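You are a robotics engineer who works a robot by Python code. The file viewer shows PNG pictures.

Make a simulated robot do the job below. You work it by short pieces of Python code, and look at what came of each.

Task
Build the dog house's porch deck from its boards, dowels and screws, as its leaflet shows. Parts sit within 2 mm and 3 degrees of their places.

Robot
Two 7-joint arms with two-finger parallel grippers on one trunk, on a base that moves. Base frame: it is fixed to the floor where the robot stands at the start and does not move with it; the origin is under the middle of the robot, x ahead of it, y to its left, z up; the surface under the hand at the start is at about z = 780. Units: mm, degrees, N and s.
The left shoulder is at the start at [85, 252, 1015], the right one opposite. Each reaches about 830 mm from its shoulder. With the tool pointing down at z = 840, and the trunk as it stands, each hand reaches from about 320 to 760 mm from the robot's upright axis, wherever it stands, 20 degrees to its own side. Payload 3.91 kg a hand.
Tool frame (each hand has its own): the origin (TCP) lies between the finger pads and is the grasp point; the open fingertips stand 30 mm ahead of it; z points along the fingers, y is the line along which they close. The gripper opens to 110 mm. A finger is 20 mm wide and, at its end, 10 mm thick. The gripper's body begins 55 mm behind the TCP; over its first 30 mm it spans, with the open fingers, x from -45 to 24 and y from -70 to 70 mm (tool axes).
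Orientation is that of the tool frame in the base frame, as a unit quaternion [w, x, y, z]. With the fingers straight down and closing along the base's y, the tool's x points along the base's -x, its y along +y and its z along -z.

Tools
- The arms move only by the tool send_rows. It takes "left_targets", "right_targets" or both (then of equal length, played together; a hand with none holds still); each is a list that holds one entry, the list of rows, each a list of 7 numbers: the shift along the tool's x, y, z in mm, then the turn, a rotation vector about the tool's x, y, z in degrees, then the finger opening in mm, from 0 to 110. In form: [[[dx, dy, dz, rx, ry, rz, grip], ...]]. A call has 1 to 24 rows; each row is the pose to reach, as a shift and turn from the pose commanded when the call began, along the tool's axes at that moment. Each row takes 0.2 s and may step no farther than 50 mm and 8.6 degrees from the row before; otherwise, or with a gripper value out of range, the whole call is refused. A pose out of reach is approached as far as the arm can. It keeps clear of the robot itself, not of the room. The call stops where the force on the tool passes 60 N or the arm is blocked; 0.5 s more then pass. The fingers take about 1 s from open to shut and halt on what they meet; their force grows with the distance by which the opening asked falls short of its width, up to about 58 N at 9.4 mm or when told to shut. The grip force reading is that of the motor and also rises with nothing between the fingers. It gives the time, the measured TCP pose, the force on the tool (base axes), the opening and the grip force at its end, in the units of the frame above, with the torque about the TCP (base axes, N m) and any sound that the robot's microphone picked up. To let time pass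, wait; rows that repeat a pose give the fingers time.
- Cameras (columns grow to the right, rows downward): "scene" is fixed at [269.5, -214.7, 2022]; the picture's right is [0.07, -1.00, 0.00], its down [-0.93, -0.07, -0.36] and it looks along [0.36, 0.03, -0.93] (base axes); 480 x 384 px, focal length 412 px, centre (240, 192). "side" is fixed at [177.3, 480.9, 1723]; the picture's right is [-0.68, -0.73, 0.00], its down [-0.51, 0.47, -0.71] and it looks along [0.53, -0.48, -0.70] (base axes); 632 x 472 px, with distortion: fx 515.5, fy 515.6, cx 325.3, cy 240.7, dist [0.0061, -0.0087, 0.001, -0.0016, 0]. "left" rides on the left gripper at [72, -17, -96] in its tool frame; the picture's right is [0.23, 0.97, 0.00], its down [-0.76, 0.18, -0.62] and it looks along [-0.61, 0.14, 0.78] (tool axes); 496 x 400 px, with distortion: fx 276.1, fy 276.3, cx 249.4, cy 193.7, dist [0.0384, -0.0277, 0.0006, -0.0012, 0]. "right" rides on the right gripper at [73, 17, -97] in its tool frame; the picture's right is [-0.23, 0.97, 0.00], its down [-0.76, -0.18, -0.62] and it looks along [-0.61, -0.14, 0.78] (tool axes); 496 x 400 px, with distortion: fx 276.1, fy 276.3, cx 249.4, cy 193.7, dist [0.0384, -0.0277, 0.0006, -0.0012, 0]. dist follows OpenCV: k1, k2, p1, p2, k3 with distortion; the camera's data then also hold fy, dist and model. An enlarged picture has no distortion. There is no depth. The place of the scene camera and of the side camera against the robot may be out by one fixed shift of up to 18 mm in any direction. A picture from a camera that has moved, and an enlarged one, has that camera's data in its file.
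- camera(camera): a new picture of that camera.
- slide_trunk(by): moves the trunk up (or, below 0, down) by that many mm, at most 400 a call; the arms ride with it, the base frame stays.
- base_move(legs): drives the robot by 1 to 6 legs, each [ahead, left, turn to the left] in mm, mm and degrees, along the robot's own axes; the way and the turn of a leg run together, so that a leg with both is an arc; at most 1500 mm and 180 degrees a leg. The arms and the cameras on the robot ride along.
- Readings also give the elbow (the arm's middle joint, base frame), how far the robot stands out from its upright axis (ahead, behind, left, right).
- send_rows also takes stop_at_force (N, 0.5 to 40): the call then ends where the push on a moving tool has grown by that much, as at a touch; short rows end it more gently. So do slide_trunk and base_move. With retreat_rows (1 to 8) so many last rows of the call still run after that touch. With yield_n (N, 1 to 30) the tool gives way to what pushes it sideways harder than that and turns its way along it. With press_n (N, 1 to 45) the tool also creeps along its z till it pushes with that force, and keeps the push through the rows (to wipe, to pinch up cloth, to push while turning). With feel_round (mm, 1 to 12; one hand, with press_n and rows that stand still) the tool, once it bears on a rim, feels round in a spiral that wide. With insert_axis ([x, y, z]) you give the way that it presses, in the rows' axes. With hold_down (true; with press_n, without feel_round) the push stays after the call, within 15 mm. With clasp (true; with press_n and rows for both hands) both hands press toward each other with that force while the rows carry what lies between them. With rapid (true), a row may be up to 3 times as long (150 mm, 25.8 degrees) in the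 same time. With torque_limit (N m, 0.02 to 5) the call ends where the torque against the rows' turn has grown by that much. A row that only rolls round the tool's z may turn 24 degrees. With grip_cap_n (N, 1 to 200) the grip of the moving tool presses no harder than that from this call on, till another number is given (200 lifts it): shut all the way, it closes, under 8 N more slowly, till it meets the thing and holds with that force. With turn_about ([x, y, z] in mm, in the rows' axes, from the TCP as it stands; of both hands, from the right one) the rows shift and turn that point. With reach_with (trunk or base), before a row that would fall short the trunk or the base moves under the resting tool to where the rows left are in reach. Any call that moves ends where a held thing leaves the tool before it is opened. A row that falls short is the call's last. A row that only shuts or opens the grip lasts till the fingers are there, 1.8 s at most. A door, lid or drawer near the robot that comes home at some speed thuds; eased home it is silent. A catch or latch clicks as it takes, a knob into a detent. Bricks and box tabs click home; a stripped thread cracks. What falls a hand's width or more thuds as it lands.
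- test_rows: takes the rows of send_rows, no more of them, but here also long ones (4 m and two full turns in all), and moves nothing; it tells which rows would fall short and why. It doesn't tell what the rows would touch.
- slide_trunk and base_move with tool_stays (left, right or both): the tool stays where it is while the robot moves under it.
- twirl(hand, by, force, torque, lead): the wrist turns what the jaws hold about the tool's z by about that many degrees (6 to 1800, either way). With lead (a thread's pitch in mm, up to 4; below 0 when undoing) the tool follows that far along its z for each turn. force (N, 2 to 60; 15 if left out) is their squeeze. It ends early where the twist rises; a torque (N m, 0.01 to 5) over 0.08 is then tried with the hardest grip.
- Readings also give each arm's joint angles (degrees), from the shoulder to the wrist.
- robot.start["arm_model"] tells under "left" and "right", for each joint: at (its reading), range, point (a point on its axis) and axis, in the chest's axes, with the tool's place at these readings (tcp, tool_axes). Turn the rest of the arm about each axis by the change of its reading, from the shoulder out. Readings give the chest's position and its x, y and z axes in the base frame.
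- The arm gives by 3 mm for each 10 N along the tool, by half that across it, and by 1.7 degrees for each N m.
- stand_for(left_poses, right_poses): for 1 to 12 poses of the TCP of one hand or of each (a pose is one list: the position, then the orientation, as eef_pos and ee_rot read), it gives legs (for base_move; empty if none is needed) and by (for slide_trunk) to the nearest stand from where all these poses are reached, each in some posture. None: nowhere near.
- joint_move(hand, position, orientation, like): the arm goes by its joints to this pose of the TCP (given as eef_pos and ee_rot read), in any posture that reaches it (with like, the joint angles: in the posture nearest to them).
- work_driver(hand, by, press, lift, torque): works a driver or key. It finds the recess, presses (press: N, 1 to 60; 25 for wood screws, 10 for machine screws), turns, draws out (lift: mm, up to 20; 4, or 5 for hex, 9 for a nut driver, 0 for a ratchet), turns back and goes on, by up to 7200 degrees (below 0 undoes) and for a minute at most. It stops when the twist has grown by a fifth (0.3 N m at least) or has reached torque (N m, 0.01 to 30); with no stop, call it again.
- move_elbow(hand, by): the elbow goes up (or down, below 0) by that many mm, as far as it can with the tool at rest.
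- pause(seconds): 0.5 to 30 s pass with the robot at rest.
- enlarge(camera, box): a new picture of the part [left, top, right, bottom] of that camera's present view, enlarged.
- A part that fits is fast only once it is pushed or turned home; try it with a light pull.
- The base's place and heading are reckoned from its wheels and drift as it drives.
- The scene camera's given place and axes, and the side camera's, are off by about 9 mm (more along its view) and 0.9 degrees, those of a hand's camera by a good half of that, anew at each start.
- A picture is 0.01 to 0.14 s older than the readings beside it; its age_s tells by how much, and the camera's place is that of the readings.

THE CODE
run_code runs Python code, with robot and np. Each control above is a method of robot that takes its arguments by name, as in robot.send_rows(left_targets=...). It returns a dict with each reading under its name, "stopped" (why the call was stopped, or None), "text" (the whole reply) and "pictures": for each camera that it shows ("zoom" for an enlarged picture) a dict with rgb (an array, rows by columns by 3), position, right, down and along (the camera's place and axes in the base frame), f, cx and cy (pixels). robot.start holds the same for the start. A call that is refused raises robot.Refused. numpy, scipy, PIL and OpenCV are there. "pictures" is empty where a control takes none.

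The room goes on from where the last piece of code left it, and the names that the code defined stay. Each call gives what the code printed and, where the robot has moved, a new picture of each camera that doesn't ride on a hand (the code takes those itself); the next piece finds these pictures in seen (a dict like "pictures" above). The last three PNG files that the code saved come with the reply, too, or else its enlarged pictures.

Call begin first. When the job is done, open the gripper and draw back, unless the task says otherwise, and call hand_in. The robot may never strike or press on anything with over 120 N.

Request:
begin()

```text
The code runs in /workdir/runs/start0.
clock: 0.0
left_eef_pos: [481.6, 72.7, 982.7]
left_ee_rot: [0.0, -0.001, 1.0, -0.001]
left_ft_force: [-0.6, 0.0, 0.0]
left_wrist_torque: [-0.02, 0.0, -0.03]
left_width: 110.0
left_grasp_force: 0.0
left_joint angles: [133.9, 22.5, -74.1, 98.7, -78.4, 107.7, -100.8]
left_elbow: [397.5, 352.6, 1071.3]
right_eef_pos: [394.5, -351.1, 1058.2]
right_ee_rot: [0.0, 0.001, 1.0, 0.0]
right_ft_force: [-0.6, 0.4, 0.5]
right_wrist_torque: [0.02, 0.01, -0.03]
right_width: 109.7
right_grasp_force: 0.0
right_joint angles: [28.4, 125.5, 29.5, 114.0, 130.5, -92.3, 36.4]
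right_elbow: [135.2, -512.2, 1216.2]
trunk travel left (down, up): [-275.0, 239.0]
robot x, y, heading: [-1.6, -2.0, 0.2]
stands out: [527.0, 319.0, 421.0, 596.0]
chest position: [67.9, 1.1, 1026.6]
chest axes: [[0.82, 0.0, -0.5723], [0.0, 1.0, 0.0], [0.5723, 0.0, 0.82]]
at 0 s; pictures: scene, side
```

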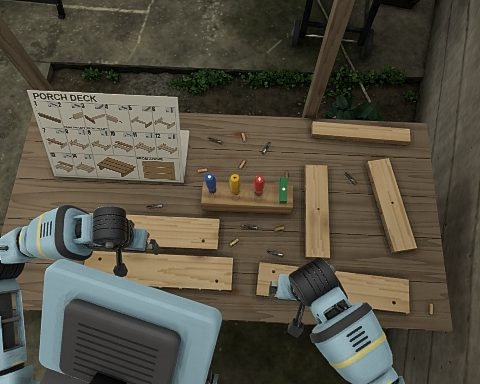

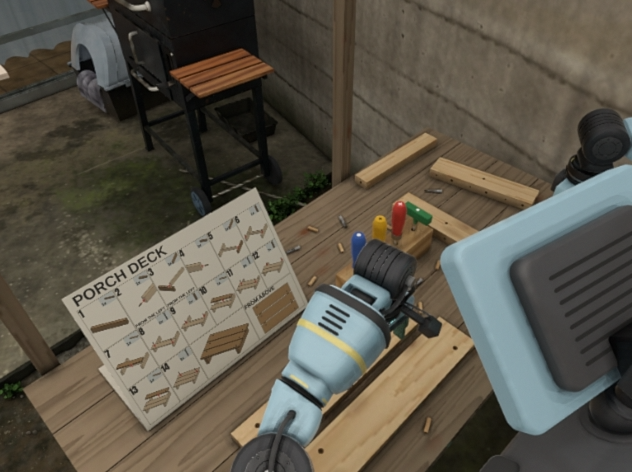

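```python
import time
print(robot.start.keys())
print(robot.start['arm_model'])
r=robot.enlarge(camera='scene', box=[20,80,200,200])
r=robot.enlarge(camera='side', box=[50,180,320,440])
print(r['text'])
print({k:(v if k!='rgb' else v.shape) for k,v in r['pictures']['zoom'].items()})
```

```text
dict_keys(['stopped', 'text', 'clock', 'left_eef_pos', 'left_ee_rot', 'left_ft_force', 'left_wrist_torque', 'left_width', 'left_grasp_force', 'left_joint angles', 'left_elbow', 'right_eef_pos', 'right_ee_rot', 'right_ft_force', 'right_wrist_torque', 'right_width', 'right_grasp_force', 'right_joint angles', 'right_elbow', 'trunk travel left (down, up)', 'robot x, y, heading', 'stands out', 'chest position', 'chest axes', 'pictures', 'arm_model'])
{'left': {'at': [133.88, 22.53, -74.06, 98.65, -78.41, 107.65, -100.84], 'range': [[-66.0, 170.0], [-23.0, 147.0], [-147.0, 147.0], [2.0, 144.0], [-164.0, 164.0], [-115.0, 115.0], [-172.0, 172.0]], 'point': [[20.0, 182.0, 0.0], [20.0, 252.0, 0.0], [86.5, 290.3, 63.9], [243.8, 352.9, 226.7], [261.4, 268.2, 282.3], [256.0, 72.8, 355.8], [287.5, 72.8, 310.7]], 'axis': [[0.0, -1.0, 0.0], [-0.6931, 0.0, 0.7208], [-0.6658, -0.3831, -0.6402], [0.7423, -0.2536, -0.6202], [0.0258, 0.9357, -0.3518], [0.805, 0.1892, 0.5623], [-0.5726, 0.0, 0.8198]], 'slides': [False, False, False, False, False, False, False], 'tcp': [364.8, 72.8, 200.0], 'tool_axes': [[-0.8198, -0.0012, -0.5726], [-0.001, 1.0, -0.0007], [0.5726, 0.0, -0.8198]]}, 'right': {'at': [28.44, 125.53, 29.52, 114.0, 130.54, -92.26, 36.43], 'range': [[-66.0, 170.0], [-23.0, 147.0], [-147.0, 147.0], [2.0, 144.0], [-164.0, 164.0], [-115.0, 115.0], [-172.0, 172.0]], 'point': [[20.0, -182.0, 0.0], [20.0, -252.0, 0.0], [-7.6, -333.2, 51.0], [-54.9, -514.2, 193.1], [7.1, -474.8, 264.9], [140.2, -351.0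, 367.9], [171.7, -351.0, 322.8]], 'axis': [[0.0, -1.0, 0.0], [-0.8793, 0.0, -0.4763], [-0.2768, -0.8138, 0.511], [-0.7706, 0.5057, 0.3879], [0.637, 0.5926, 0.4929], [0.4862, -0.8051, 0.3397], [0.5726, -0.0001, -0.8198]], 'slides': [False, False, False, False, False, False, False], 'tcp': [249.0, -351.0, 212.1], 'tool_axes': [[-0.8198, 0.0009, -0.5726], [0.0008, 1.0, 0.0004], [0.5726, -0.0001, -0.8198]]}}
1.82 times; it has an f, cx and cy of its own
{'position': array([ 177.3,  480.9, 1723. ]), 'right': array([-0.6783, -0.7348,  0.    ]), 'down': array([-0.5141,  0.4746, -0.7145]), 'along': array([ 0.525 , -0.4846, -0.6997]), 'f': 938.1, 'cx': 570.2, 'cy': 110.3, 'age_s': 0.103, 'rgb': (472, 632, 3)}
at 0 s; pictures: 002_zoom.png, 003_zoom.png
```

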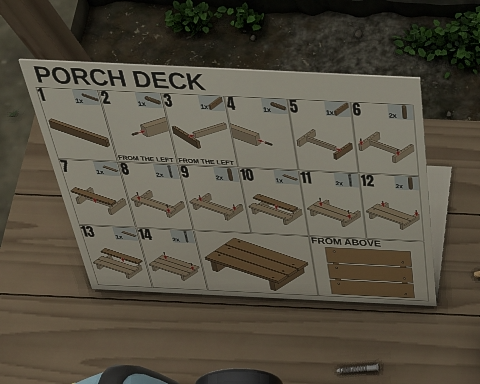

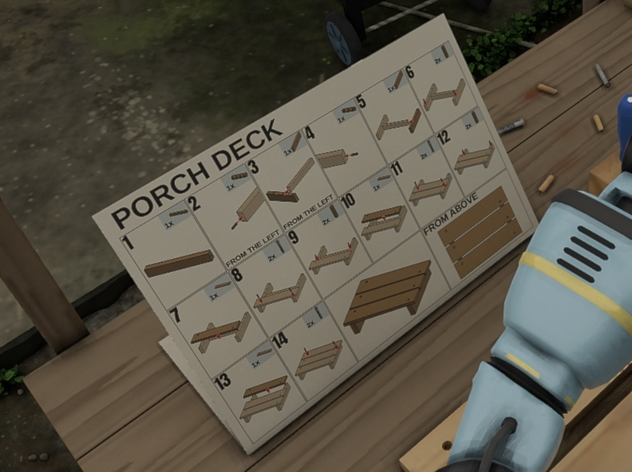

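```python
from PIL import Image
def save(a,name,scale=1):
    im=Image.fromarray(np.asarray(a).astype(np.uint8))
    if scale!=1: im=im.resize((int(im.width*scale),int(im.height*scale)),Image.LANCZOS)
    im.save(name)
def zoom(cam,box):
    r=robot.enlarge(camera=cam,box=[float(b) for b in box]); return r['pictures']['zoom']
a=zoom('scene',[28,98,108,162]); b=zoom('scene',[100,98,180,162]); c=zoom('scene',[45,135,125,199]); d=zoom('scene',[105,135,185,199])
save(np.vstack([np.hstack([a['rgb'],b['rgb']]),np.hstack([c['rgb'],d['rgb']])]),'l1.png',1.5)
```

```text
at 0 s; pictures: l1.png
```

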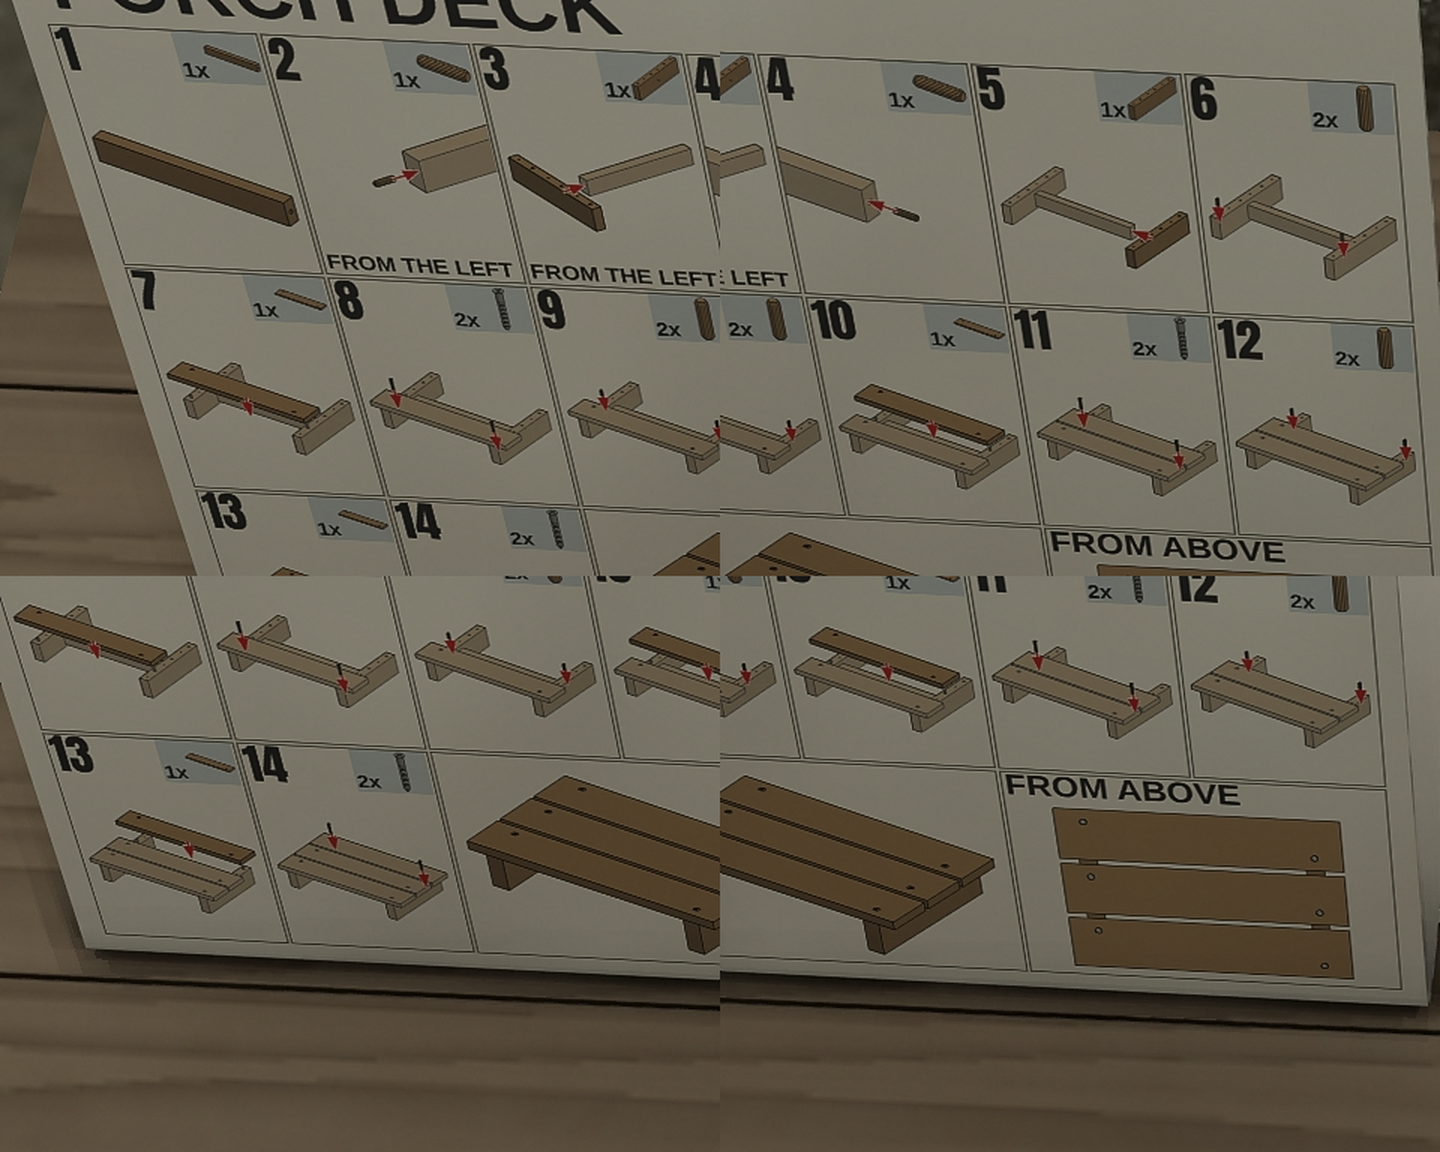

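```python
a=zoom('scene',[180,110,340,238]); b=zoom('scene',[290,110,450,238]); c=zoom('scene',[180,205,340,333]); d=zoom('scene',[300,205,460,333])
save(np.vstack([np.hstack([a['rgb'],b['rgb']]),np.hstack([c['rgb'],d['rgb']])]),'l1.png',1.5)
l=robot.camera(camera='left')['pictures']['left']; r=robot.camera(camera='right')['pictures']['right']
save(np.hstack([l['rgb'],r['rgb']]),'l2.png',1.5)
print({k:v for k,v in l.items() if k!='rgb'})
```

```text
{'position': array([ 408.9,   56.8, 1077. ]), 'right': array([-2.269e-01,  9.740e-01, -3.000e-04]), 'down': array([0.761 , 0.1774, 0.6241]), 'along': array([ 0.6078,  0.1414, -0.7813]), 'f': 276.1, 'cx': 249.4, 'cy': 193.7, 'fy': 276.3, 'dist': array([ 0.0384, -0.0277,  0.0006, -0.0012,  0.    ]), 'model': 'radial', 'age_s': 0.033}
at 0 s; pictures: l1.png, l2.png
```

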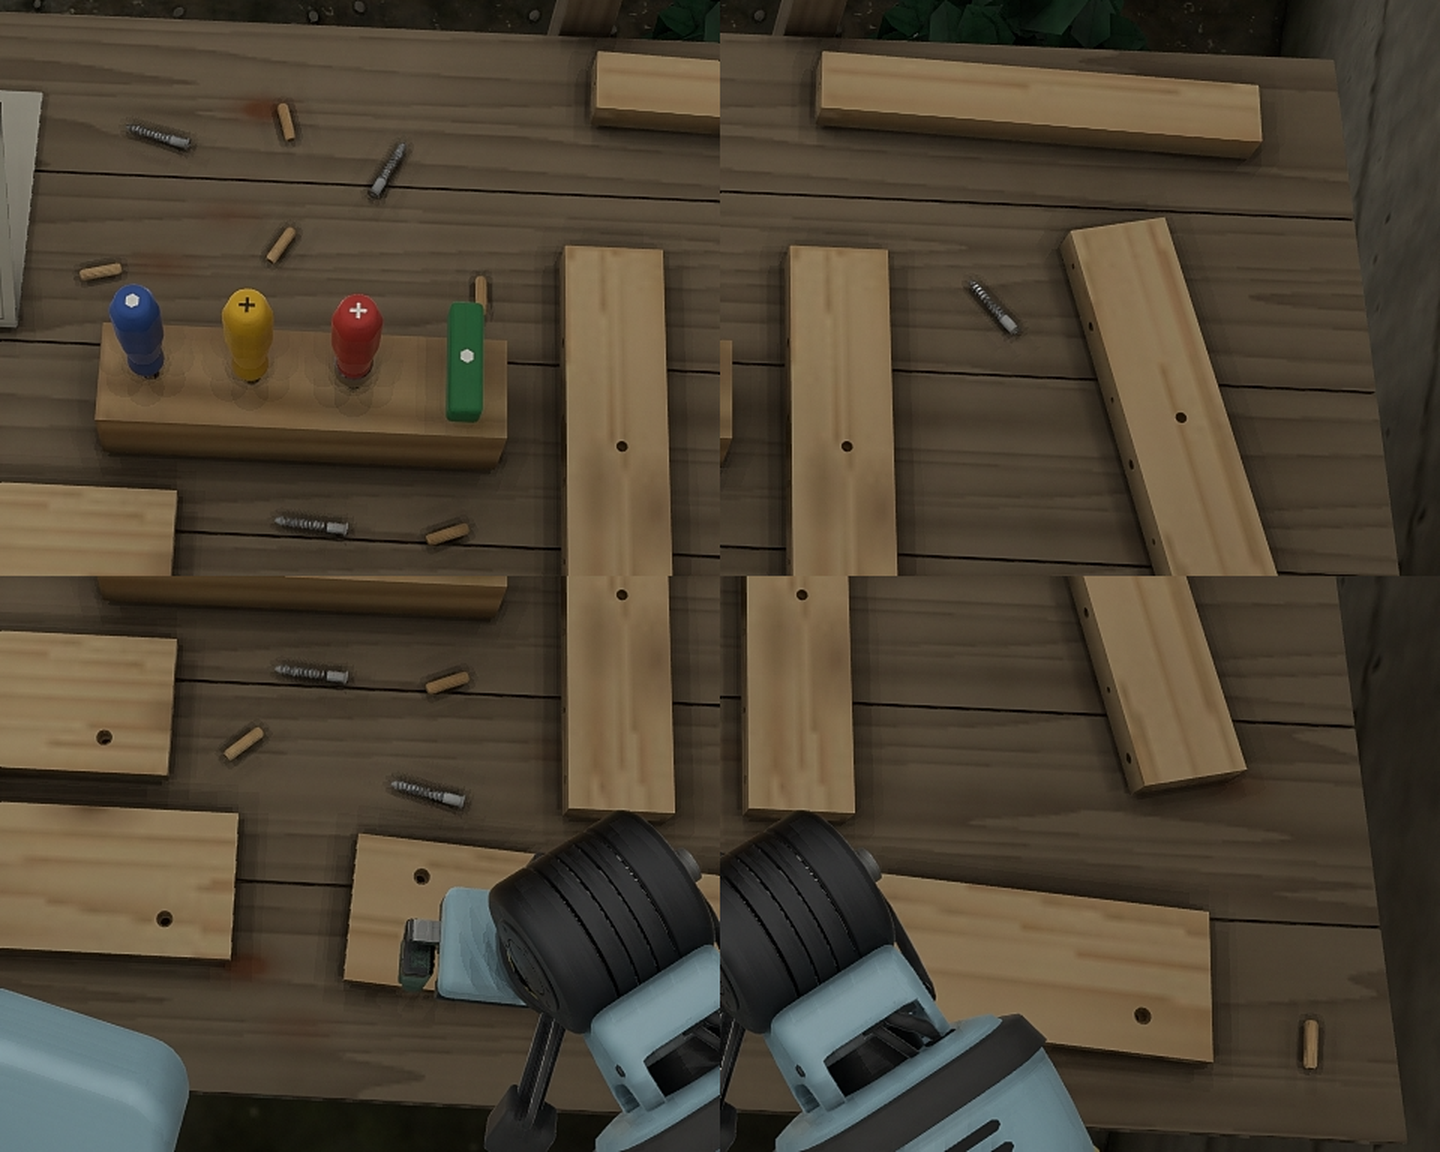

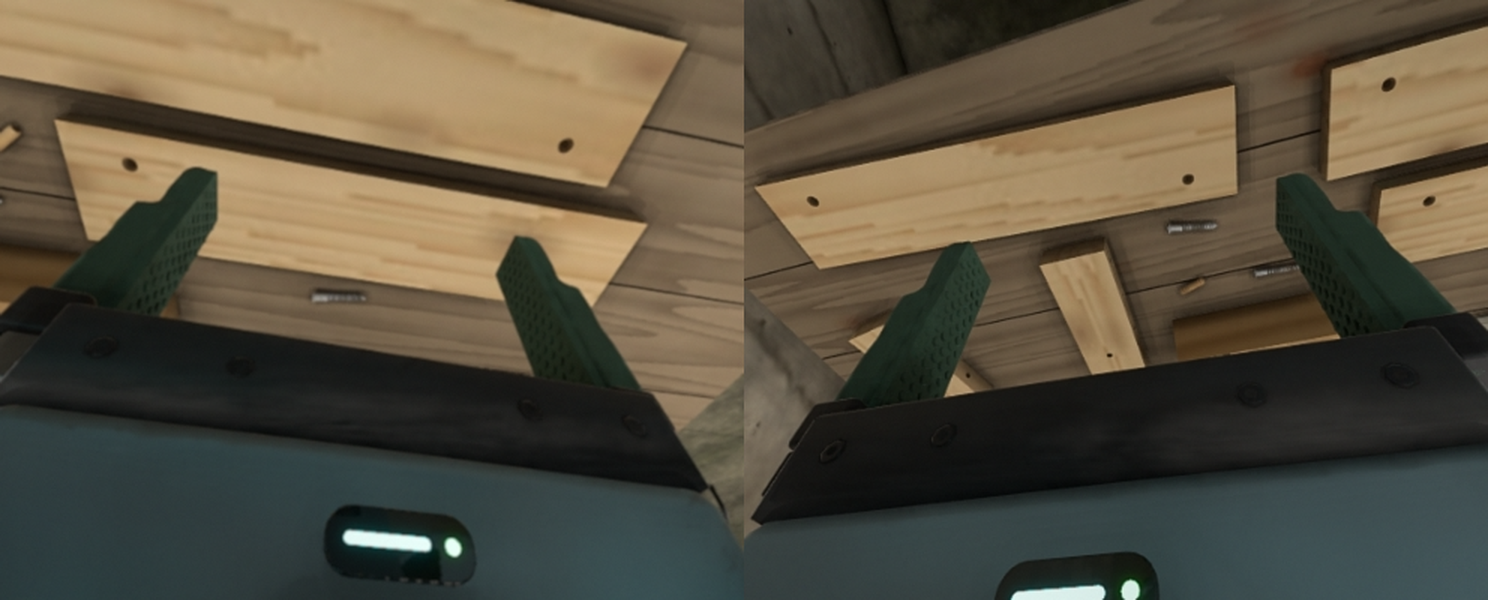

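```python
lib = r'''
import numpy as np, cv2, time, pickle
from PIL import Image, ImageDraw
from scipy.spatial.transform import Rotation as Rot
from scipy.optimize import least_squares
np.set_printoptions(precision=2, suppress=True, linewidth=160)
def q2R(q): return Rot.from_quat([q[1],q[2],q[3],q[0]]).as_matrix()
def R2q(R):
    q=Rot.from_matrix(R).as_quat(); return [float(q[3]),float(q[0]),float(q[1]),float(q[2])]
def rv(v): return Rot.from_rotvec(np.radians(np.array(v,float))).as_matrix()
def Rz(a): return rv([0,0,a])
def Rx(a): return rv([a,0,0])
def Ry(a): return rv([0,a,0])
def rvec(R): return np.degrees(Rot.from_matrix(R).as_rotvec())
def unit(v): v=np.array(v,float); return v/np.linalg.norm(v)
def A(*a): return np.array(a,float)
DOWN=np.array([[-1,0,0],[0,1,0],[0,0,-1.]])
def down(yaw=0): return Rz(yaw)@DOWN
def camR(p):
    M=np.column_stack([p['right'],p['down'],p['along']]); u,s,vt=np.linalg.svd(M); return u@vt
def ray(p,uv):
    f=p['f']; fy=p.get('fy',f)
    if p.get('dist') is not None:
        K=np.array([[f,0,p['cx']],[0,fy,p['cy']],[0,0,1.]])
        x,y=cv2.undistortPoints(np.array([[uv]],float),K,np.array(p['dist'],float))[0,0]
    else: x,y=(uv[0]-p['cx'])/f,(uv[1]-p['cy'])/fy
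    return np.array(p['position'],float),unit(camR(p)@A(x,y,1))
def onz(p,uv,z):
    o,d=ray(p,uv); return o+d*(z-o[2])/d[2]
def onplane(p,uv,p0,n):
    o,d=ray(p,uv); return o+d*np.dot(np.array(p0)-o,n)/np.dot(d,n)
def proj(p,X):
    X=np.atleast_2d(np.array(X,float)); c=(X-np.array(p['position']))@camR(p)
    x=c[:,0]/c[:,2]; y=c[:,1]/c[:,2]
    if p.get('dist') is not None:
        k1,k2,p1,p2,k3=p['dist']; r2=x*x+y*y; k=1+k1*r2+k2*r2*r2+k3*r2**3
        x,y=x*k+2*p1*x*y+p2*(r2+2*x*x), y*k+p1*(r2+2*y*y)+2*p2*x*y
    return np.column_stack([p['f']*x+p['cx'],p.get('fy',p['f'])*y+p['cy']])
def tri(obs):
    M=np.zeros((3,3)); b=np.zeros(3); rs=[ray(p,uv) for p,uv in obs]
    for o,d in rs:
        P=np.eye(3)-np.outer(d,d); M+=P; b+=P@o
    X=np.linalg.solve(M,b)
    return X,np.array([np.linalg.norm(np.cross(X-o,d)) for o,d in rs])
def save(a,name,scale=1):
    im=Image.fromarray(np.asarray(a).astype(np.uint8))
    if scale!=1: im=im.resize((int(im.width*scale),int(im.height*scale)),Image.LANCZOS)
    im.save(name)
'''
open('lib.py','w').write(lib); exec(lib)
S=robot.start['pictures']['scene']
def zs(box,uv): # composite px (1.5x, 720x576 per tile) to scene px
    return (box[0]+uv[0]/720*(box[2]-box[0]), box[1]+uv[1]/576*(box[3]-box[1]))
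B1=[180,110,340,238];B2=[290,110,450,238];B3=[180,205,340,333];B4=[300,205,460,333]
def P(box,uv,z): return onz(S,zs(box,uv),z)
print('cross',[P(B2,u,808) for u in [(102,52),(540,86),(542,143),(100,108)]])
print('run1',[P(B1,u,808) for u in [(565,247),(663,250),(622,446)]],[P(B3,u,808) for u in [(568,233),(675,237)]])
print('run2',[P(B2,u,808) for u in [(352,232),(445,218),(461,417)]],[P(B4,u,808) for u in [(422,212),(526,194)]])
print('plank R',P(B3,(358,258),796),P(B3,(344,403),796),P(B4,(489,336),796),P(B4,(493,485),796),P(B3,(421,300),796),P(B4,(423,439),796))
print('table',[onz(S,u,780) for u in [(430,123),(453,331),(190,112),(200,318),(10,310)]])
for n,b,u in [('s',B1,(160,137)),('s',B1,(388,170)),('s',B1,(312,524)),('s',B3,(428,217)),('s',B2,(274,308)),('d',B1,(287,121)),('d',B1,(281,245)),('d',B1,(100,271)),('d',B1,(481,293)),('d',B1,(447,533)),('d',B3,(243,167)),('d',B4,(591,468))]:
    print(n,P(b,u,784))
print('rack',[P(B1,u,820) for u in [(103,323),(507,341),(505,438),(96,419)]])
```

```text
cross [array([1011.66, -408.94,  808.  ]), array([1005.35, -735.08,  808.  ]), array([ 957.2 , -732.78,  808.  ]), array([ 963.7 , -407.77,  808.  ])]
run1 [array([ 848.37, -386.99,  808.  ]), array([ 850.93, -457.39,  808.  ]), array([ 699.58, -428.19,  808.  ])] [array([ 546.93, -392.8 ,  808.  ]), array([ 549.21, -463.38,  808.  ])]
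run2 [array([ 874.59, -590.1 ,  808.  ]), array([ 890.58, -657.81,  808.  ]), array([ 737.17, -659.67,  808.  ])] [array([ 579.4 , -653.71,  808.  ]), array([ 596.53, -723.65,  808.  ])]
plank R [ 523.06 -255.5   796.  ] [ 428.25 -251.47  796.  ] [ 502.53 -696.49  796.  ] [ 408.   -691.74  796.  ] [ 498.15 -298.41  796.  ] [ 433.52 -649.14  796.  ]
table [array([1051.44, -817.92,  780.  ]), array([ 367.96, -817.87,  780.  ]), array([1037.18,   14.42,  780.  ]), array([352.74, -92.99, 780.  ]), array([336.22, 460.58, 780.  ])]
s [929.69 -85.33 784.  ]
s [ 913.95 -257.73  784.  ]
s [ 635.81 -218.12  784.  ]
s [ 556.74 -301.67  784.  ]
s [ 821.42 -538.55  784.  ]
d [ 949.97 -179.72  784.  ]
d [ 846.81 -182.21  784.  ]
d [816.67 -51.69 784.  ]
d [ 818.65 -329.92  784.  ]
d [ 635.9  -311.71  784.  ]
d [ 582.53 -174.17  784.  ]
d [ 424.43 -760.26  784.  ]
rack [array([761.14, -62.66, 820.  ]), array([ 767.36, -345.76,  820.  ]), array([ 695.51, -346.12,  820.  ]), array([689.63, -65.19, 820.  ])]
at 0 s; pictures: none, as the robot has not moved
```

```python
lib2 = r'''
ST={}; GR={'left':110.,'right':110.}
def upd(r):
    for k,v in r.items():
        if k not in('pictures','text','arm_model'): ST[k]=v
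    return r
def pos(h): return np.array(ST[h+'_eef_pos'],float)
def rot(h): return q2R(ST[h+'_ee_rot'])
def frc(h): return np.array(ST[h+'_ft_force'],float)
def stat(h):
    R=rot(h)
    print(h,'p',pos(h),'z',np.round(R[:,2],3).tolist(),'y',np.round(R[:,1],3).tolist(),'F',frc(h),'T',ST[h+'_wrist_torque'],'w',ST[h+'_width'],'g',ST[h+'_grasp_force'],'q',ST[h+'_joint angles'],'elb',ST[h+'_elbow'])
def mkrows(h,p,R,g,n,ease=True):
    p0,R0=pos(h),rot(h); d=R0.T@(np.array(p,float)-p0); w=rvec(R0.T@R)
    out=[]
    for i in range(1,n+1):
        s=i/n
        if ease and n>3: s=0.5*s+0.5*(3*s*s-2*s**3)
        out.append([float(x) for x in list(d*s)+list(w*s)+[g]])
    return out
def nrows(h,p,R,step,astep):
    d=np.linalg.norm(np.array(p,float)-pos(h)); a=np.linalg.norm(rvec(rot(h).T@R))
    return max(1,int(np.ceil(1.26*max(d/step,a/astep))))
def send(h,rows,**kw):
    r=upd(robot.send_rows(**{h+'_targets':[rows]},**kw)); GR[h]=rows[-1][6]
    return r
def move(h,p=None,R=None,g=None,step=40,astep=8,quiet=False,tol=3,**kw):
    p=pos(h) if p is None else np.array(p,float); R=rot(h) if R is None else R; g=GR[h] if g is None else g
    for it in range(12):
        n=nrows(h,p,R,step,astep)
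        if n>24:
            k=int(np.ceil(n/23)); pp=pos(h)+(p-pos(h))/k; RR=rot(h)@rv(rvec(rot(h).T@R)/k)
            r=send(h,mkrows(h,pp,RR,g,min(24,nrows(h,pp,RR,step,astep))),**kw)
            if r['stopped'] or np.linalg.norm(pos(h)-pp)>15: break
        else:
            r=send(h,mkrows(h,p,R,g,n),**kw); break
    e=np.linalg.norm(pos(h)-p); ea=np.linalg.norm(rvec(rot(h).T@R))
    if r['stopped'] or e>tol or ea>2:
        if not quiet: print('!! move',h,'stopped:',r['stopped'],'err',round(e,1),round(ea,1),'|',extra(r))
        r['bad']=True
    else: r['bad']=False
    return r
def mv(*a,**k):
    r=move(*a,**k)
    if r['bad']: raise RuntimeError('move failed')
    return r
def extra(r):
    skip=('left_','right_','clock','trunk travel','robot x','stands out','chest ')
    return ' / '.join(l for l in r['text'].split('\n') if not l.startswith(skip))
def rel(h,d,g=None,n=None,step=30,turn=(0,0,0),hold=0,**kw):
    R0=rot(h); dl=R0.T@np.array(d,float); w=R0.T@np.array(turn,float); g=GR[h] if g is None else g
    n=n or max(1,int(np.ceil(max(np.linalg.norm(d)/step,np.linalg.norm(w)/7))))
    rows=[[float(x) for x in list(dl*i/n)+list(w*i/n)+[g]] for i in range(1,n+1)]
    rows+= [rows[-1]]*hold
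    return send(h,rows,**kw)
def grip(h,g,n=2,**kw):
    return send(h,[[0,0,0,0,0,0,float(g)]]*n,**kw)
def test(h,p,R):
    r=robot.test_rows(**{h+'_targets':[mkrows(h,p,R,GR[h],1)]}); return r['text']
def cam(c):
    p=robot.camera(camera=c)['pictures'][c]
    if c in('left','right'): p['tp']=pos(c); p['tR']=rot(c); p['hand']=c
    return p
def zoom(c,box):
    p=robot.enlarge(camera=c,box=[float(b) for b in box])['pictures']['zoom']
    if c in('left','right'): p['tp']=pos(c); p['tR']=rot(c); p['hand']=c
    return p
'''
open('lib2.py','w').write(lib2); exec(lib2)
upd(robot.start)
print(test('left',A(450,330,1150),down(0)))
r=move('left',A(450,330,1130),down(0))
print(r['text']); print(r['pictures'].keys())
l=cam('left'); save(l['rgb'],'a.png',1.5)
```

```text
left hand would fall short: row 1 (row 1: joint 1, 6 at its end (1 is at the shoulder); short by 29.0 mm and 0.0 degrees; another posture of the arm reaches the last pose; with reach_with the robot looks for a place from which the rows are in reach)
!! move left stopped: None err 10.6 0.1 | left hand out of reach, approached as far as the arm can: row 10 (row 10: joint 1, 6 at its end (1 is at the shoulder); short by 7.0 mm and 0.0 degrees) / left joints allow a turn about the tool's z of: [30.0, -300.0]
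clock: 2.5
left_eef_pos: [450.4, 321.1, 1124.3]
left_ee_rot: [0.0, 0.0, 1.0, -0.001]
left_ft_force: [-0.1, -0.4, 0.6]
left_wrist_torque: [0.02, 0.0, -0.01]
left_width: 110.0
left_grasp_force: 0.0
left_joint angles: [169.8, 53.4, -97.9, 94.9, -59.5, 115.1, -133.4]
left_elbow: [248.0, 503.1, 1167.1]
left hand out of reach, approached as far as the arm can: row 10 (row 10: joint 1, 6 at its end (1 is at the shoulder); short by 7.0 mm and 0.0 degrees)
right_eef_pos: [394.5, -351.2, 1058.2]
right_ee_rot: [0.0, 0.001, 1.0, 0.0]
right_ft_force: [-0.2, 0.0, 0.0]
right_wrist_torque: [0.02, 0.0, 0.01]
right_width: 109.7
right_grasp_force: 0.0
right_joint angles: [28.5, 125.5, 29.6, 113.9, 130.6, -92.4, 36.5]
right_elbow: [135.2, -512.2, 1216.2]
left joints allow a turn about the tool's z of: [30.0, -300.0]
trunk travel left (down, up): [-275.0, 239.0]
robot x, y, heading: [-1.6, -2.0, 0.2]
stands out: [504.0, 319.0, 573.0, 596.0]
chest position: [68.0, 1.0, 1026.1]
chest axes: [[0.8197, 0.0, -0.5727], [0.0, 1.0, 0.0001], [0.5727, -0.0001, 0.8197]]
dict_keys([])
at 2 s; pictures: scene, side, a.png
```

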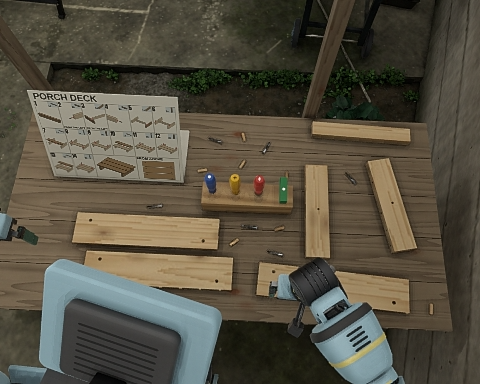

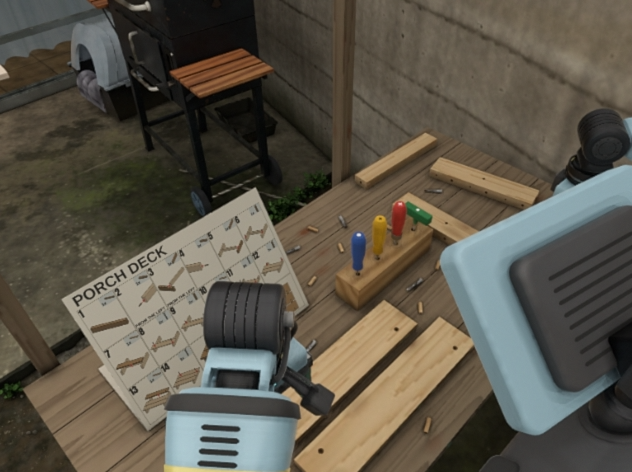

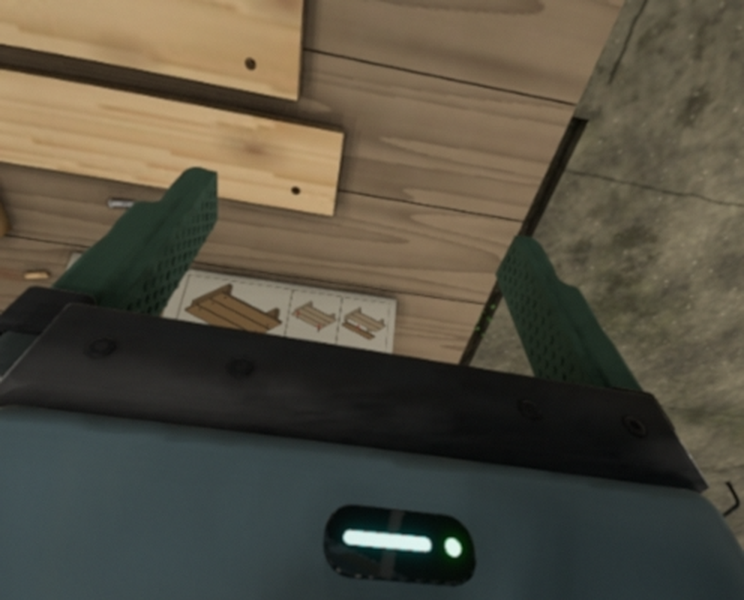

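```python
lib3 = r'''
AM=robot.start['arm_model']
def chest():
    C=np.array(ST['chest axes'],float).T; u,s,vt=np.linalg.svd(C); return np.array(ST['chest position'],float),u@vt
def fk(h,q,ch=None):
    m=AM[h]; R=np.eye(3); t=np.zeros(3); pts=[]; axs=[]
    for i in range(7):
        a=unit(m['axis'][i]); p=np.array(m['point'][i]); pts.append(R@p+t); axs.append(R@a)
        Ri=Rot.from_rotvec(a*np.radians(q[i]-m['at'][i])).as_matrix()
        t=t+R@(p-Ri@p); R=R@Ri
    cp,cR=ch or chest()
    T=np.array(m['tool_axes']).T
    return cp+cR@(R@np.array(m['tcp'])+t), cR@R@T, [cp+cR@x for x in pts], [cR@a for a in axs]
def lims(h): r=np.array(AM[h]['range']); return r[:,0],r[:,1]
def ik(h,p,R,q0,ch=None,center=0.0,iters=60):
    lo,hi=lims(h); q=np.array(q0,float); ch=ch or chest()
    for it in range(iters):
        P,Rc,pts,axs=fk(h,q,ch)
        e=np.r_[(np.array(p)-P),200*Rot.from_matrix(R@Rc.T).as_rotvec()]
        J=np.array([np.r_[np.cross(a,P-x),200*a] for x,a in zip(pts,axs)]).T
        Ji=J.T@np.linalg.inv(J@J.T+25*np.eye(6))
        dq=Ji@e
        if center and it<iters-10:
            u=(q-(lo+hi)/2)/((hi-lo)/2); dq+=(np.eye(7)-np.linalg.pinv(J)@J)@(-center*u**5)
        m=np.max(np.abs(dq)); dq*=min(1,0.3/max(m,1e-9))
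        q=np.clip(q+np.degrees(dq),lo,hi)
        if not center and np.linalg.norm(e)<0.05: break
    P,Rc,pts,axs=fk(h,q,ch)
    return q,np.linalg.norm(P-p)+np.linalg.norm(rvec(R@Rc.T)),pts[3]
def margin(h,q): lo,hi=lims(h); return float(np.min(np.minimum(q-lo,hi-q)))
def postures(h,p,R,ch=None,n=20,seed=0):
    lo,hi=lims(h); rng=np.random.default_rng(seed); out=[]
    for i in range(n):
        q,e,el=ik(h,p,R,lo+(hi-lo)*(0.1+0.8*rng.random(7)),ch,center=0.3)
        if e<1 and not any(np.max(np.abs(q-o[0]))<25 for o in out): out.append((q,margin(h,q),el))
    return sorted(out,key=lambda o:-o[1])
def qof(h): return np.array(ST[h+'_joint angles'],float)
'''
open('lib3.py','w').write(lib3); exec(lib3)
for h in('left','right'):
    P_,R_,pts,_=fk(h,qof(h)); print(P_-pos(h),rvec(R_@rot(h).T),pts[3])
t=time.time()
for h,p in(('left',A(520,100,830)),('right',A(520,-100,830))):
    for o in postures(h,p,down(0)): print(h,o)
print(time.time()-t)
a=zoom('side',[380,380,485,459]); b=zoom('side',[370,250,475,329]); c=zoom('side',[270,200,375,279]); d=zoom('side',[330,185,450,275])
save(np.vstack([np.hstack([a['rgb'],b['rgb']]),np.hstack([c['rgb'],d['rgb']])]),'l1.png',1.2)
```

```text
[ 0.05  1.68 -1.22] [ 0.02 -0.04  0.02] [ 244.86  502.44 1168.59]
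[-1.07  1.05  0.09] [ 0.04 -0.02 -0.04] [ 133.33 -513.31 1215.74]
left (array([ 133.52,   27.11, -100.15,   98.98,   96.63,  -82.71,   70.78]), 32.29132009397023, array([ 391.44,  378.33, 1055.68]))
left (array([ 129.03,   27.61,  -94.36,   98.99,  -86.8 ,   87.  , -108.85]), 27.999675889200688, array([ 392.54,  380.74, 1034.47]))
right (array([132.81,  27.52, -99.27,  99.15,  96.04, -83.4 ,  70.72]), 31.60083254173493, array([ 390.94, -378.51, 1052.2 ]))
right (array([ 129.  ,   27.92,  -94.35,   99.15,  -86.84,   87.03, -109.  ]), 27.96622614050527, array([ 391.82, -380.4 , 1034.26]))
0.9759769439697266
at 2 s; pictures: l1.png
```

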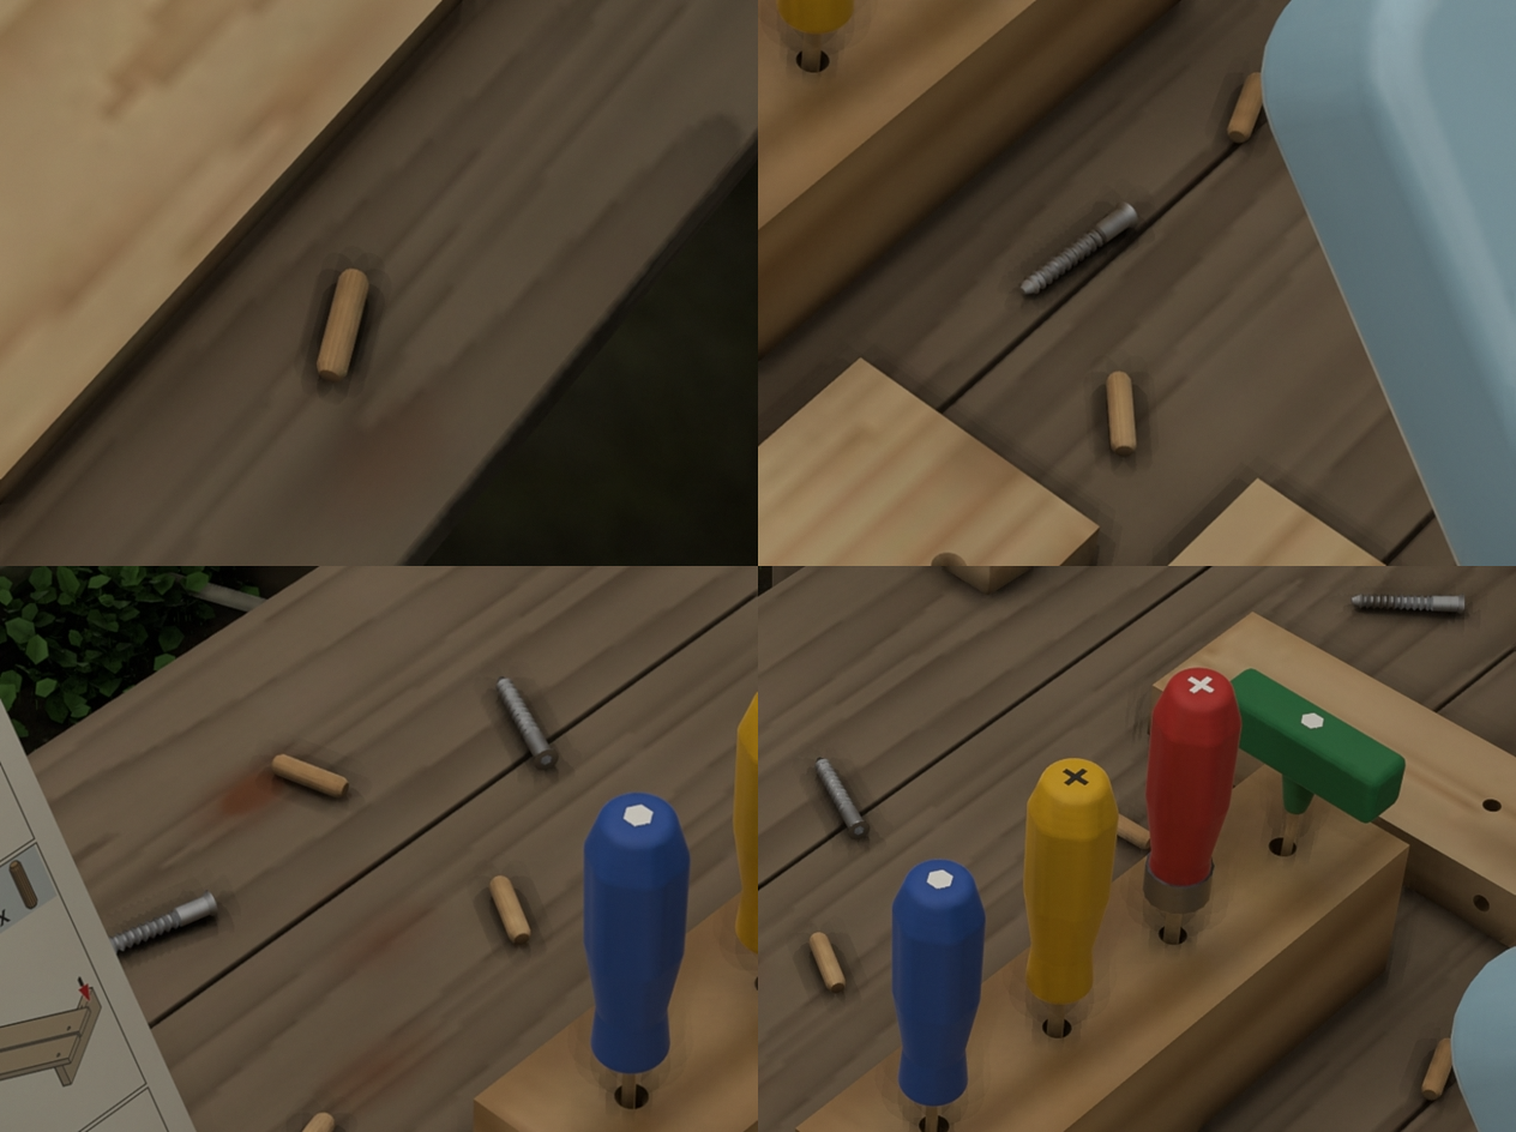

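```python
for p,R in [(A(985,-570,810),down(90)),(A(985,-570,810),Ry(-30)@down(90)),(A(950,-180,810),down(0)),(A(930,-85,810),down(0)),(A(424,-760,810),down(0)),(A(740,-660,820),down(0)),(A(730,-320,900),down(0))]:
    r=robot.stand_for(right_poses=[list(map(float,p))+R2q(R)]); print(p,r['text'])
print(test('right',A(850,-250,810),down(0)))
print(test('right',A(800,-250,810),down(0)))
r=upd(robot.slide_trunk(by=100)); print(r['text'])
```

```text
[ 985. -570.  810.] legs: [[300.0, -450.0, 0.0], [0.0, 0.0, 15.0]]
by: 100.0
[ 985. -570.  810.] legs: [[225.0, -300.0, 0.0], [0.0, 0.0, 15.0]]
by: 0.0
[ 950. -180.  810.] legs: [[225.0, 0.0, 0.0], [0.0, 0.0, 30.0]]
by: 100.0
[930. -85. 810.] legs: [[150.0, 0.0, 0.0], [0.0, 0.0, 60.0]]
by: 0.0
[ 424. -760.  810.] legs: [[75.0, -75.0, 0.0]]
by: 0.0
[ 740. -660.  820.] legs: [[225.0, -150.0, 0.0]]
by: 0.0
[ 730. -320.  900.] legs: [[150.0, 0.0, 0.0]]
by: 0.0
right hand would fall short: row 1 (row 1: joint 2 at its end (1 is at the shoulder); short by 223.0 mm and 0.0 degrees; no clear posture reaches the last pose from here; it does with the base 200.0 mm ahead and 0.0 to the left; with reach_with the robot looks for a place from which the rows are in reach)
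right hand would fall short: row 1 (row 1: joint 2 at its end (1 is at the shoulder); short by 171.0 mm and 0.0 degrees; no clear posture reaches the last pose from here; it does with the base 100.0 mm ahead and 0.0 to the left and the trunk moved by -150.0; with reach_with the robot looks for a place from which the rows are in reach)
clock: 4.2
left_eef_pos: [452.7, 324.7, 1224.9]
left_ee_rot: [-0.001, 0.0, 1.0, -0.001]
left_ft_force: [0.1, 0.1, 0.6]
left_wrist_torque: [0.02, -0.02, 0.0]
left_width: 110.0
left_grasp_force: 0.1
left_joint angles: [164.3, 51.0, -99.7, 90.0, -60.3, 115.2, -136.7]
left_elbow: [234.9, 494.2, 1273.2]
right_eef_pos: [394.4, -350.8, 1158.2]
right_ee_rot: [0.0, 0.001, 1.0, 0.001]
right_ft_force: [-0.2, -0.3, 0.1]
right_wrist_torque: [-0.02, 0.03, -0.03]
right_width: 109.7
right_grasp_force: 0.1
right_joint angles: [20.9, 128.9, 28.6, 110.3, 132.0, -90.8, 33.6]
right_elbow: [127.7, -500.3, 1324.7]
trunk travel left (down, up): [-375.0, 139.0]
robot x, y, heading: [-1.5, -2.0, 0.2]
stands out: [505.0, 300.0, 564.0, 583.0]
chest position: [51.8, 0.6, 1119.3]
chest axes: [[0.874, 0.0, -0.4859], [0.0, 1.0, 0.0], [0.4859, 0.0, 0.874]]
at 4 s; pictures: scene, side
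```

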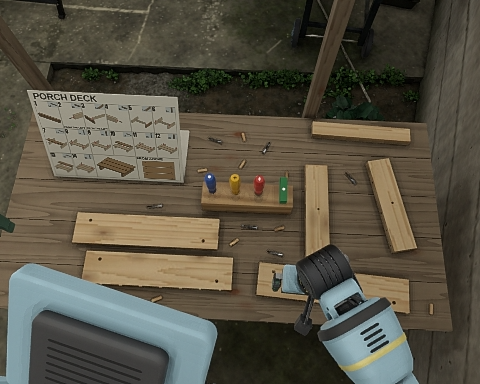

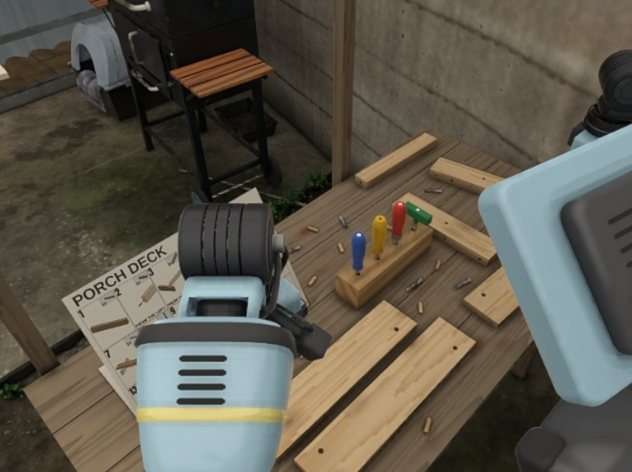

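```python
def jm(h,p,R,like=None):
    kw={} if like is None else {'like':[float(x) for x in like]}
    r=upd(robot.joint_move(hand=h,position=[float(x) for x in p],orientation=R2q(R),**kw))
    if r['stopped']: print('!! jm',r['stopped'])
    return r
for o in postures('right',A(430,-250,1020),down(0)): print(o)
r=jm('right',A(430,-250,1020),down(0),[130,35,-100,99,96,-90,70]); stat('right'); print(extra(r))
```

```text
(array([-17.6 , 128.94,  55.97, 119.6 , 113.53, -79.5 ,  58.37]), 18.059237471580076, array([ 247.01, -494.58, 1254.22]))
(array([ 132.95,   56.18,  -88.  ,  119.59,  -76.5 ,   97.86, -115.52]), 17.139344845916966, array([ 273.02, -511.18, 1161.07]))
(array([132.37,  56.17, -87.3 , 119.6 , 103.33, -98.2 ,  64.57]), 16.801256175231103, array([ 273.49, -511.14, 1159.37]))
right p [ 430.6 -251.3 1019.3] z [0.0, 0.0, -1.0] y [0.004, 1.0, 0.0] F [-0.4 -0.9  0.8] T [-0.01, 0.01, -0.02] w 109.7 g 0.0 q [142.0, 55.7, -99.5, 119.4, 106.1, -92.2, 63.1] elb [264.7, -510.6, 1189.6]
at 9 s; pictures: scene, side
```

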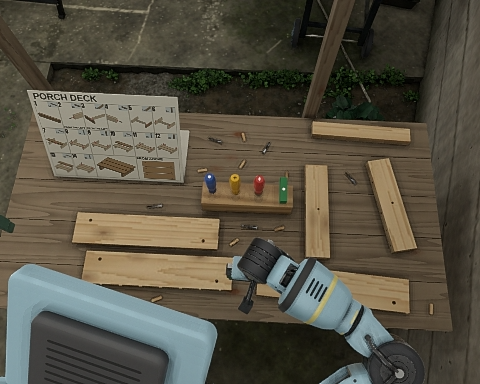

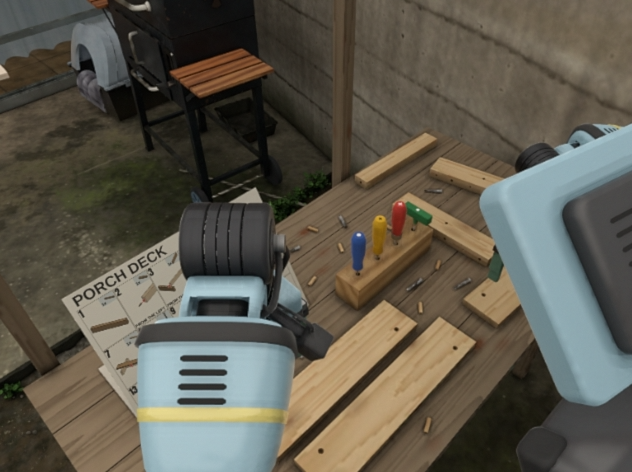

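```python
r=jm('left',A(430,250,1080),down(0),[140,55,-100,119,103,-98,64]); stat('left')
r=mv('right',A(330,-330,1000),down(100)); stat('right')
a=cam('right')
r=mv('right',A(300,-330,980),Ry(10)@down(150)); stat('right')
b=cam('right')
save(np.hstack([a['rgb'],b['rgb']]),'a.png',1.5)
```

```text
left p [ 429.   249.2 1080.4] z [0.0, 0.002, -1.0] y [0.002, 1.0, 0.002] F [-0.4 -1.   0.8] T [0.03, 0.0, 0.03] w 110.0 g 0.0 q [142.8, 54.1, -90.6, 115.3, 111.0, -101.0, 63.0] elb [268.8, 504.9, 1200.3]
right p [ 331.7 -328.5 1000.8] z [0.004, -0.001, -1.0] y [-0.983, -0.182, -0.004] F [ 0.   0.5 -0.2] T [0.03, 0.0, 0.02] w 109.7 g 0.0 q [137.2, 80.1, -91.7, 138.5, 104.3, -98.3, -41.2] elb [151.0, -576.2, 1136.8]
right p [ 299.7 -328.9  979.1] z [-0.181, 0.001, -0.983] y [-0.492, -0.866, 0.09] F [ 0.3 -0.3 -1. ] T [0.0, 0.02, 0.0] w 109.7 g 0.1 q [131.2, 80.7, -92.1, 138.9, 108.1, -100.5, -90.2] elb [149.7, -574.9, 1130.7]
at 21 s; pictures: scene, side, a.png
```

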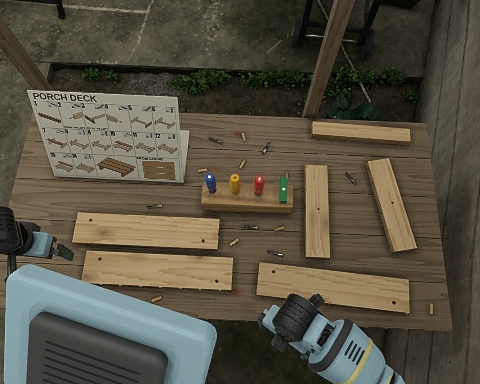

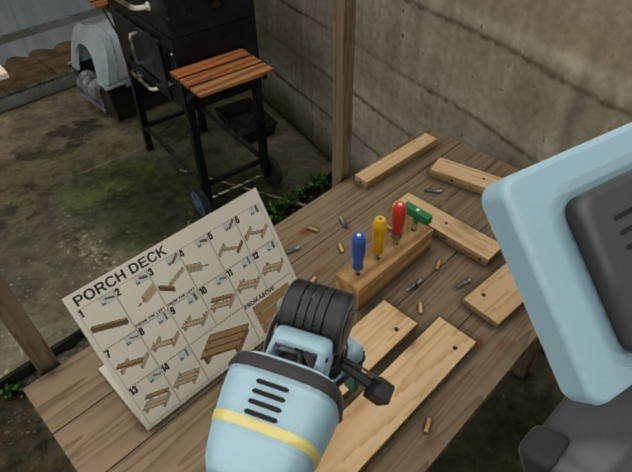

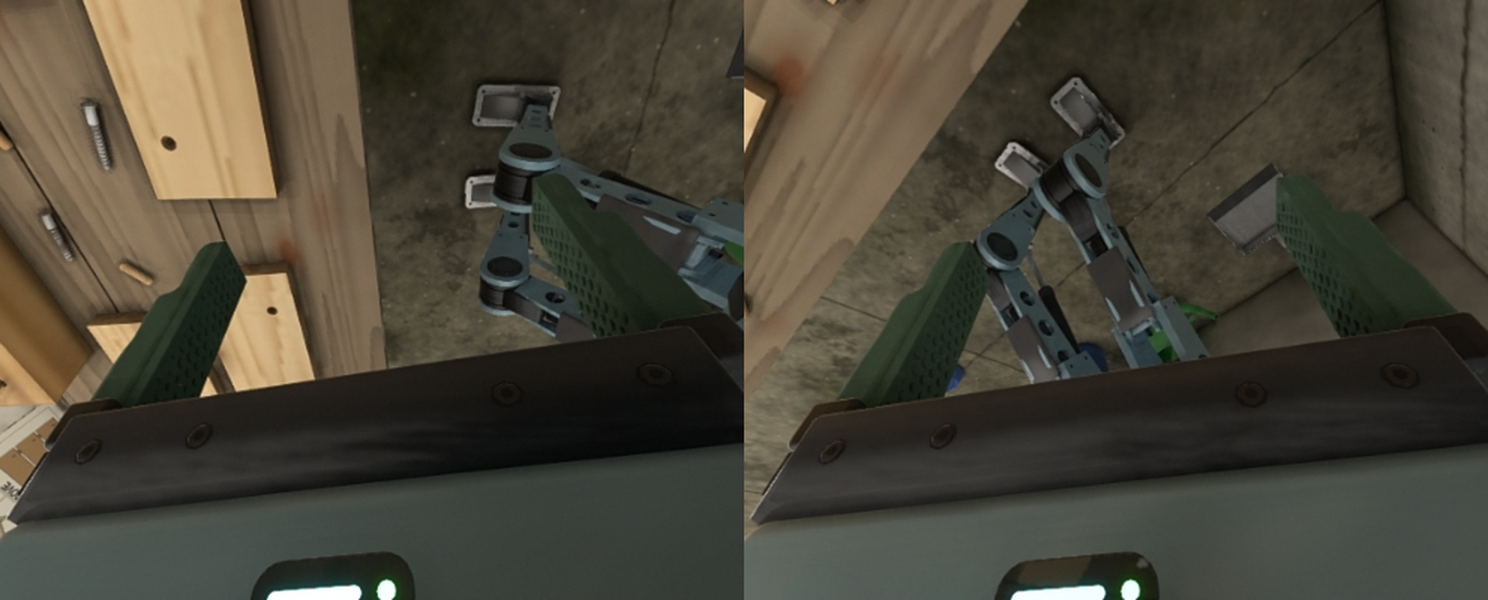

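```python
def frame(z,x=None,y=None):
    z=unit(z)
    if x is not None:
        x=np.array(x,float); x=unit(x-z*np.dot(x,z)); y=np.cross(z,x)
    else:
        y=np.array(y,float); y=unit(y-z*np.dot(y,z)); x=np.cross(y,z)
    return np.column_stack([x,y,z])
R=frame((-0.55,0.6,-0.58),x=(0,0,-1))
print(R, rvec(rot('right').T@R))
print(test('right',A(280,-380,930),R))
R2=frame((-0.55,0.6,-0.58),x=(0.5,0.8,0))
print(test('right',A(280,-380,930),R2))
for RR in (R,R2): print(ik('right',A(280,-380,930),RR,qof('right')))
```

```text
[[ 0.39 -0.74 -0.55]
 [-0.43 -0.68  0.6 ]
 [-0.81  0.   -0.58]] [ 14.13 -45.83  12.83]
every row is in reach
right hand would fall short: row 1 (row 1: joint 7 at its end (1 is at the shoulder); short by 24.0 mm and 31.0 degrees; another posture of the arm reaches the last pose; with reach_with the robot looks for a place from which the rows are in reach)
(array([ 118.2 ,   89.95, -102.83,  112.79,  135.78,  -97.96, -111.16]), np.float64(1.5757222591154176e-05), array([  97.64, -585.56, 1107.73]))
(array([ 122.12,   89.96, -106.74,  112.8 ,  135.77,  -97.96, -172.  ]), np.float64(38.32966824320247), array([  97.59, -585.57, 1107.74]))
at 21 s; pictures: scene, side
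```

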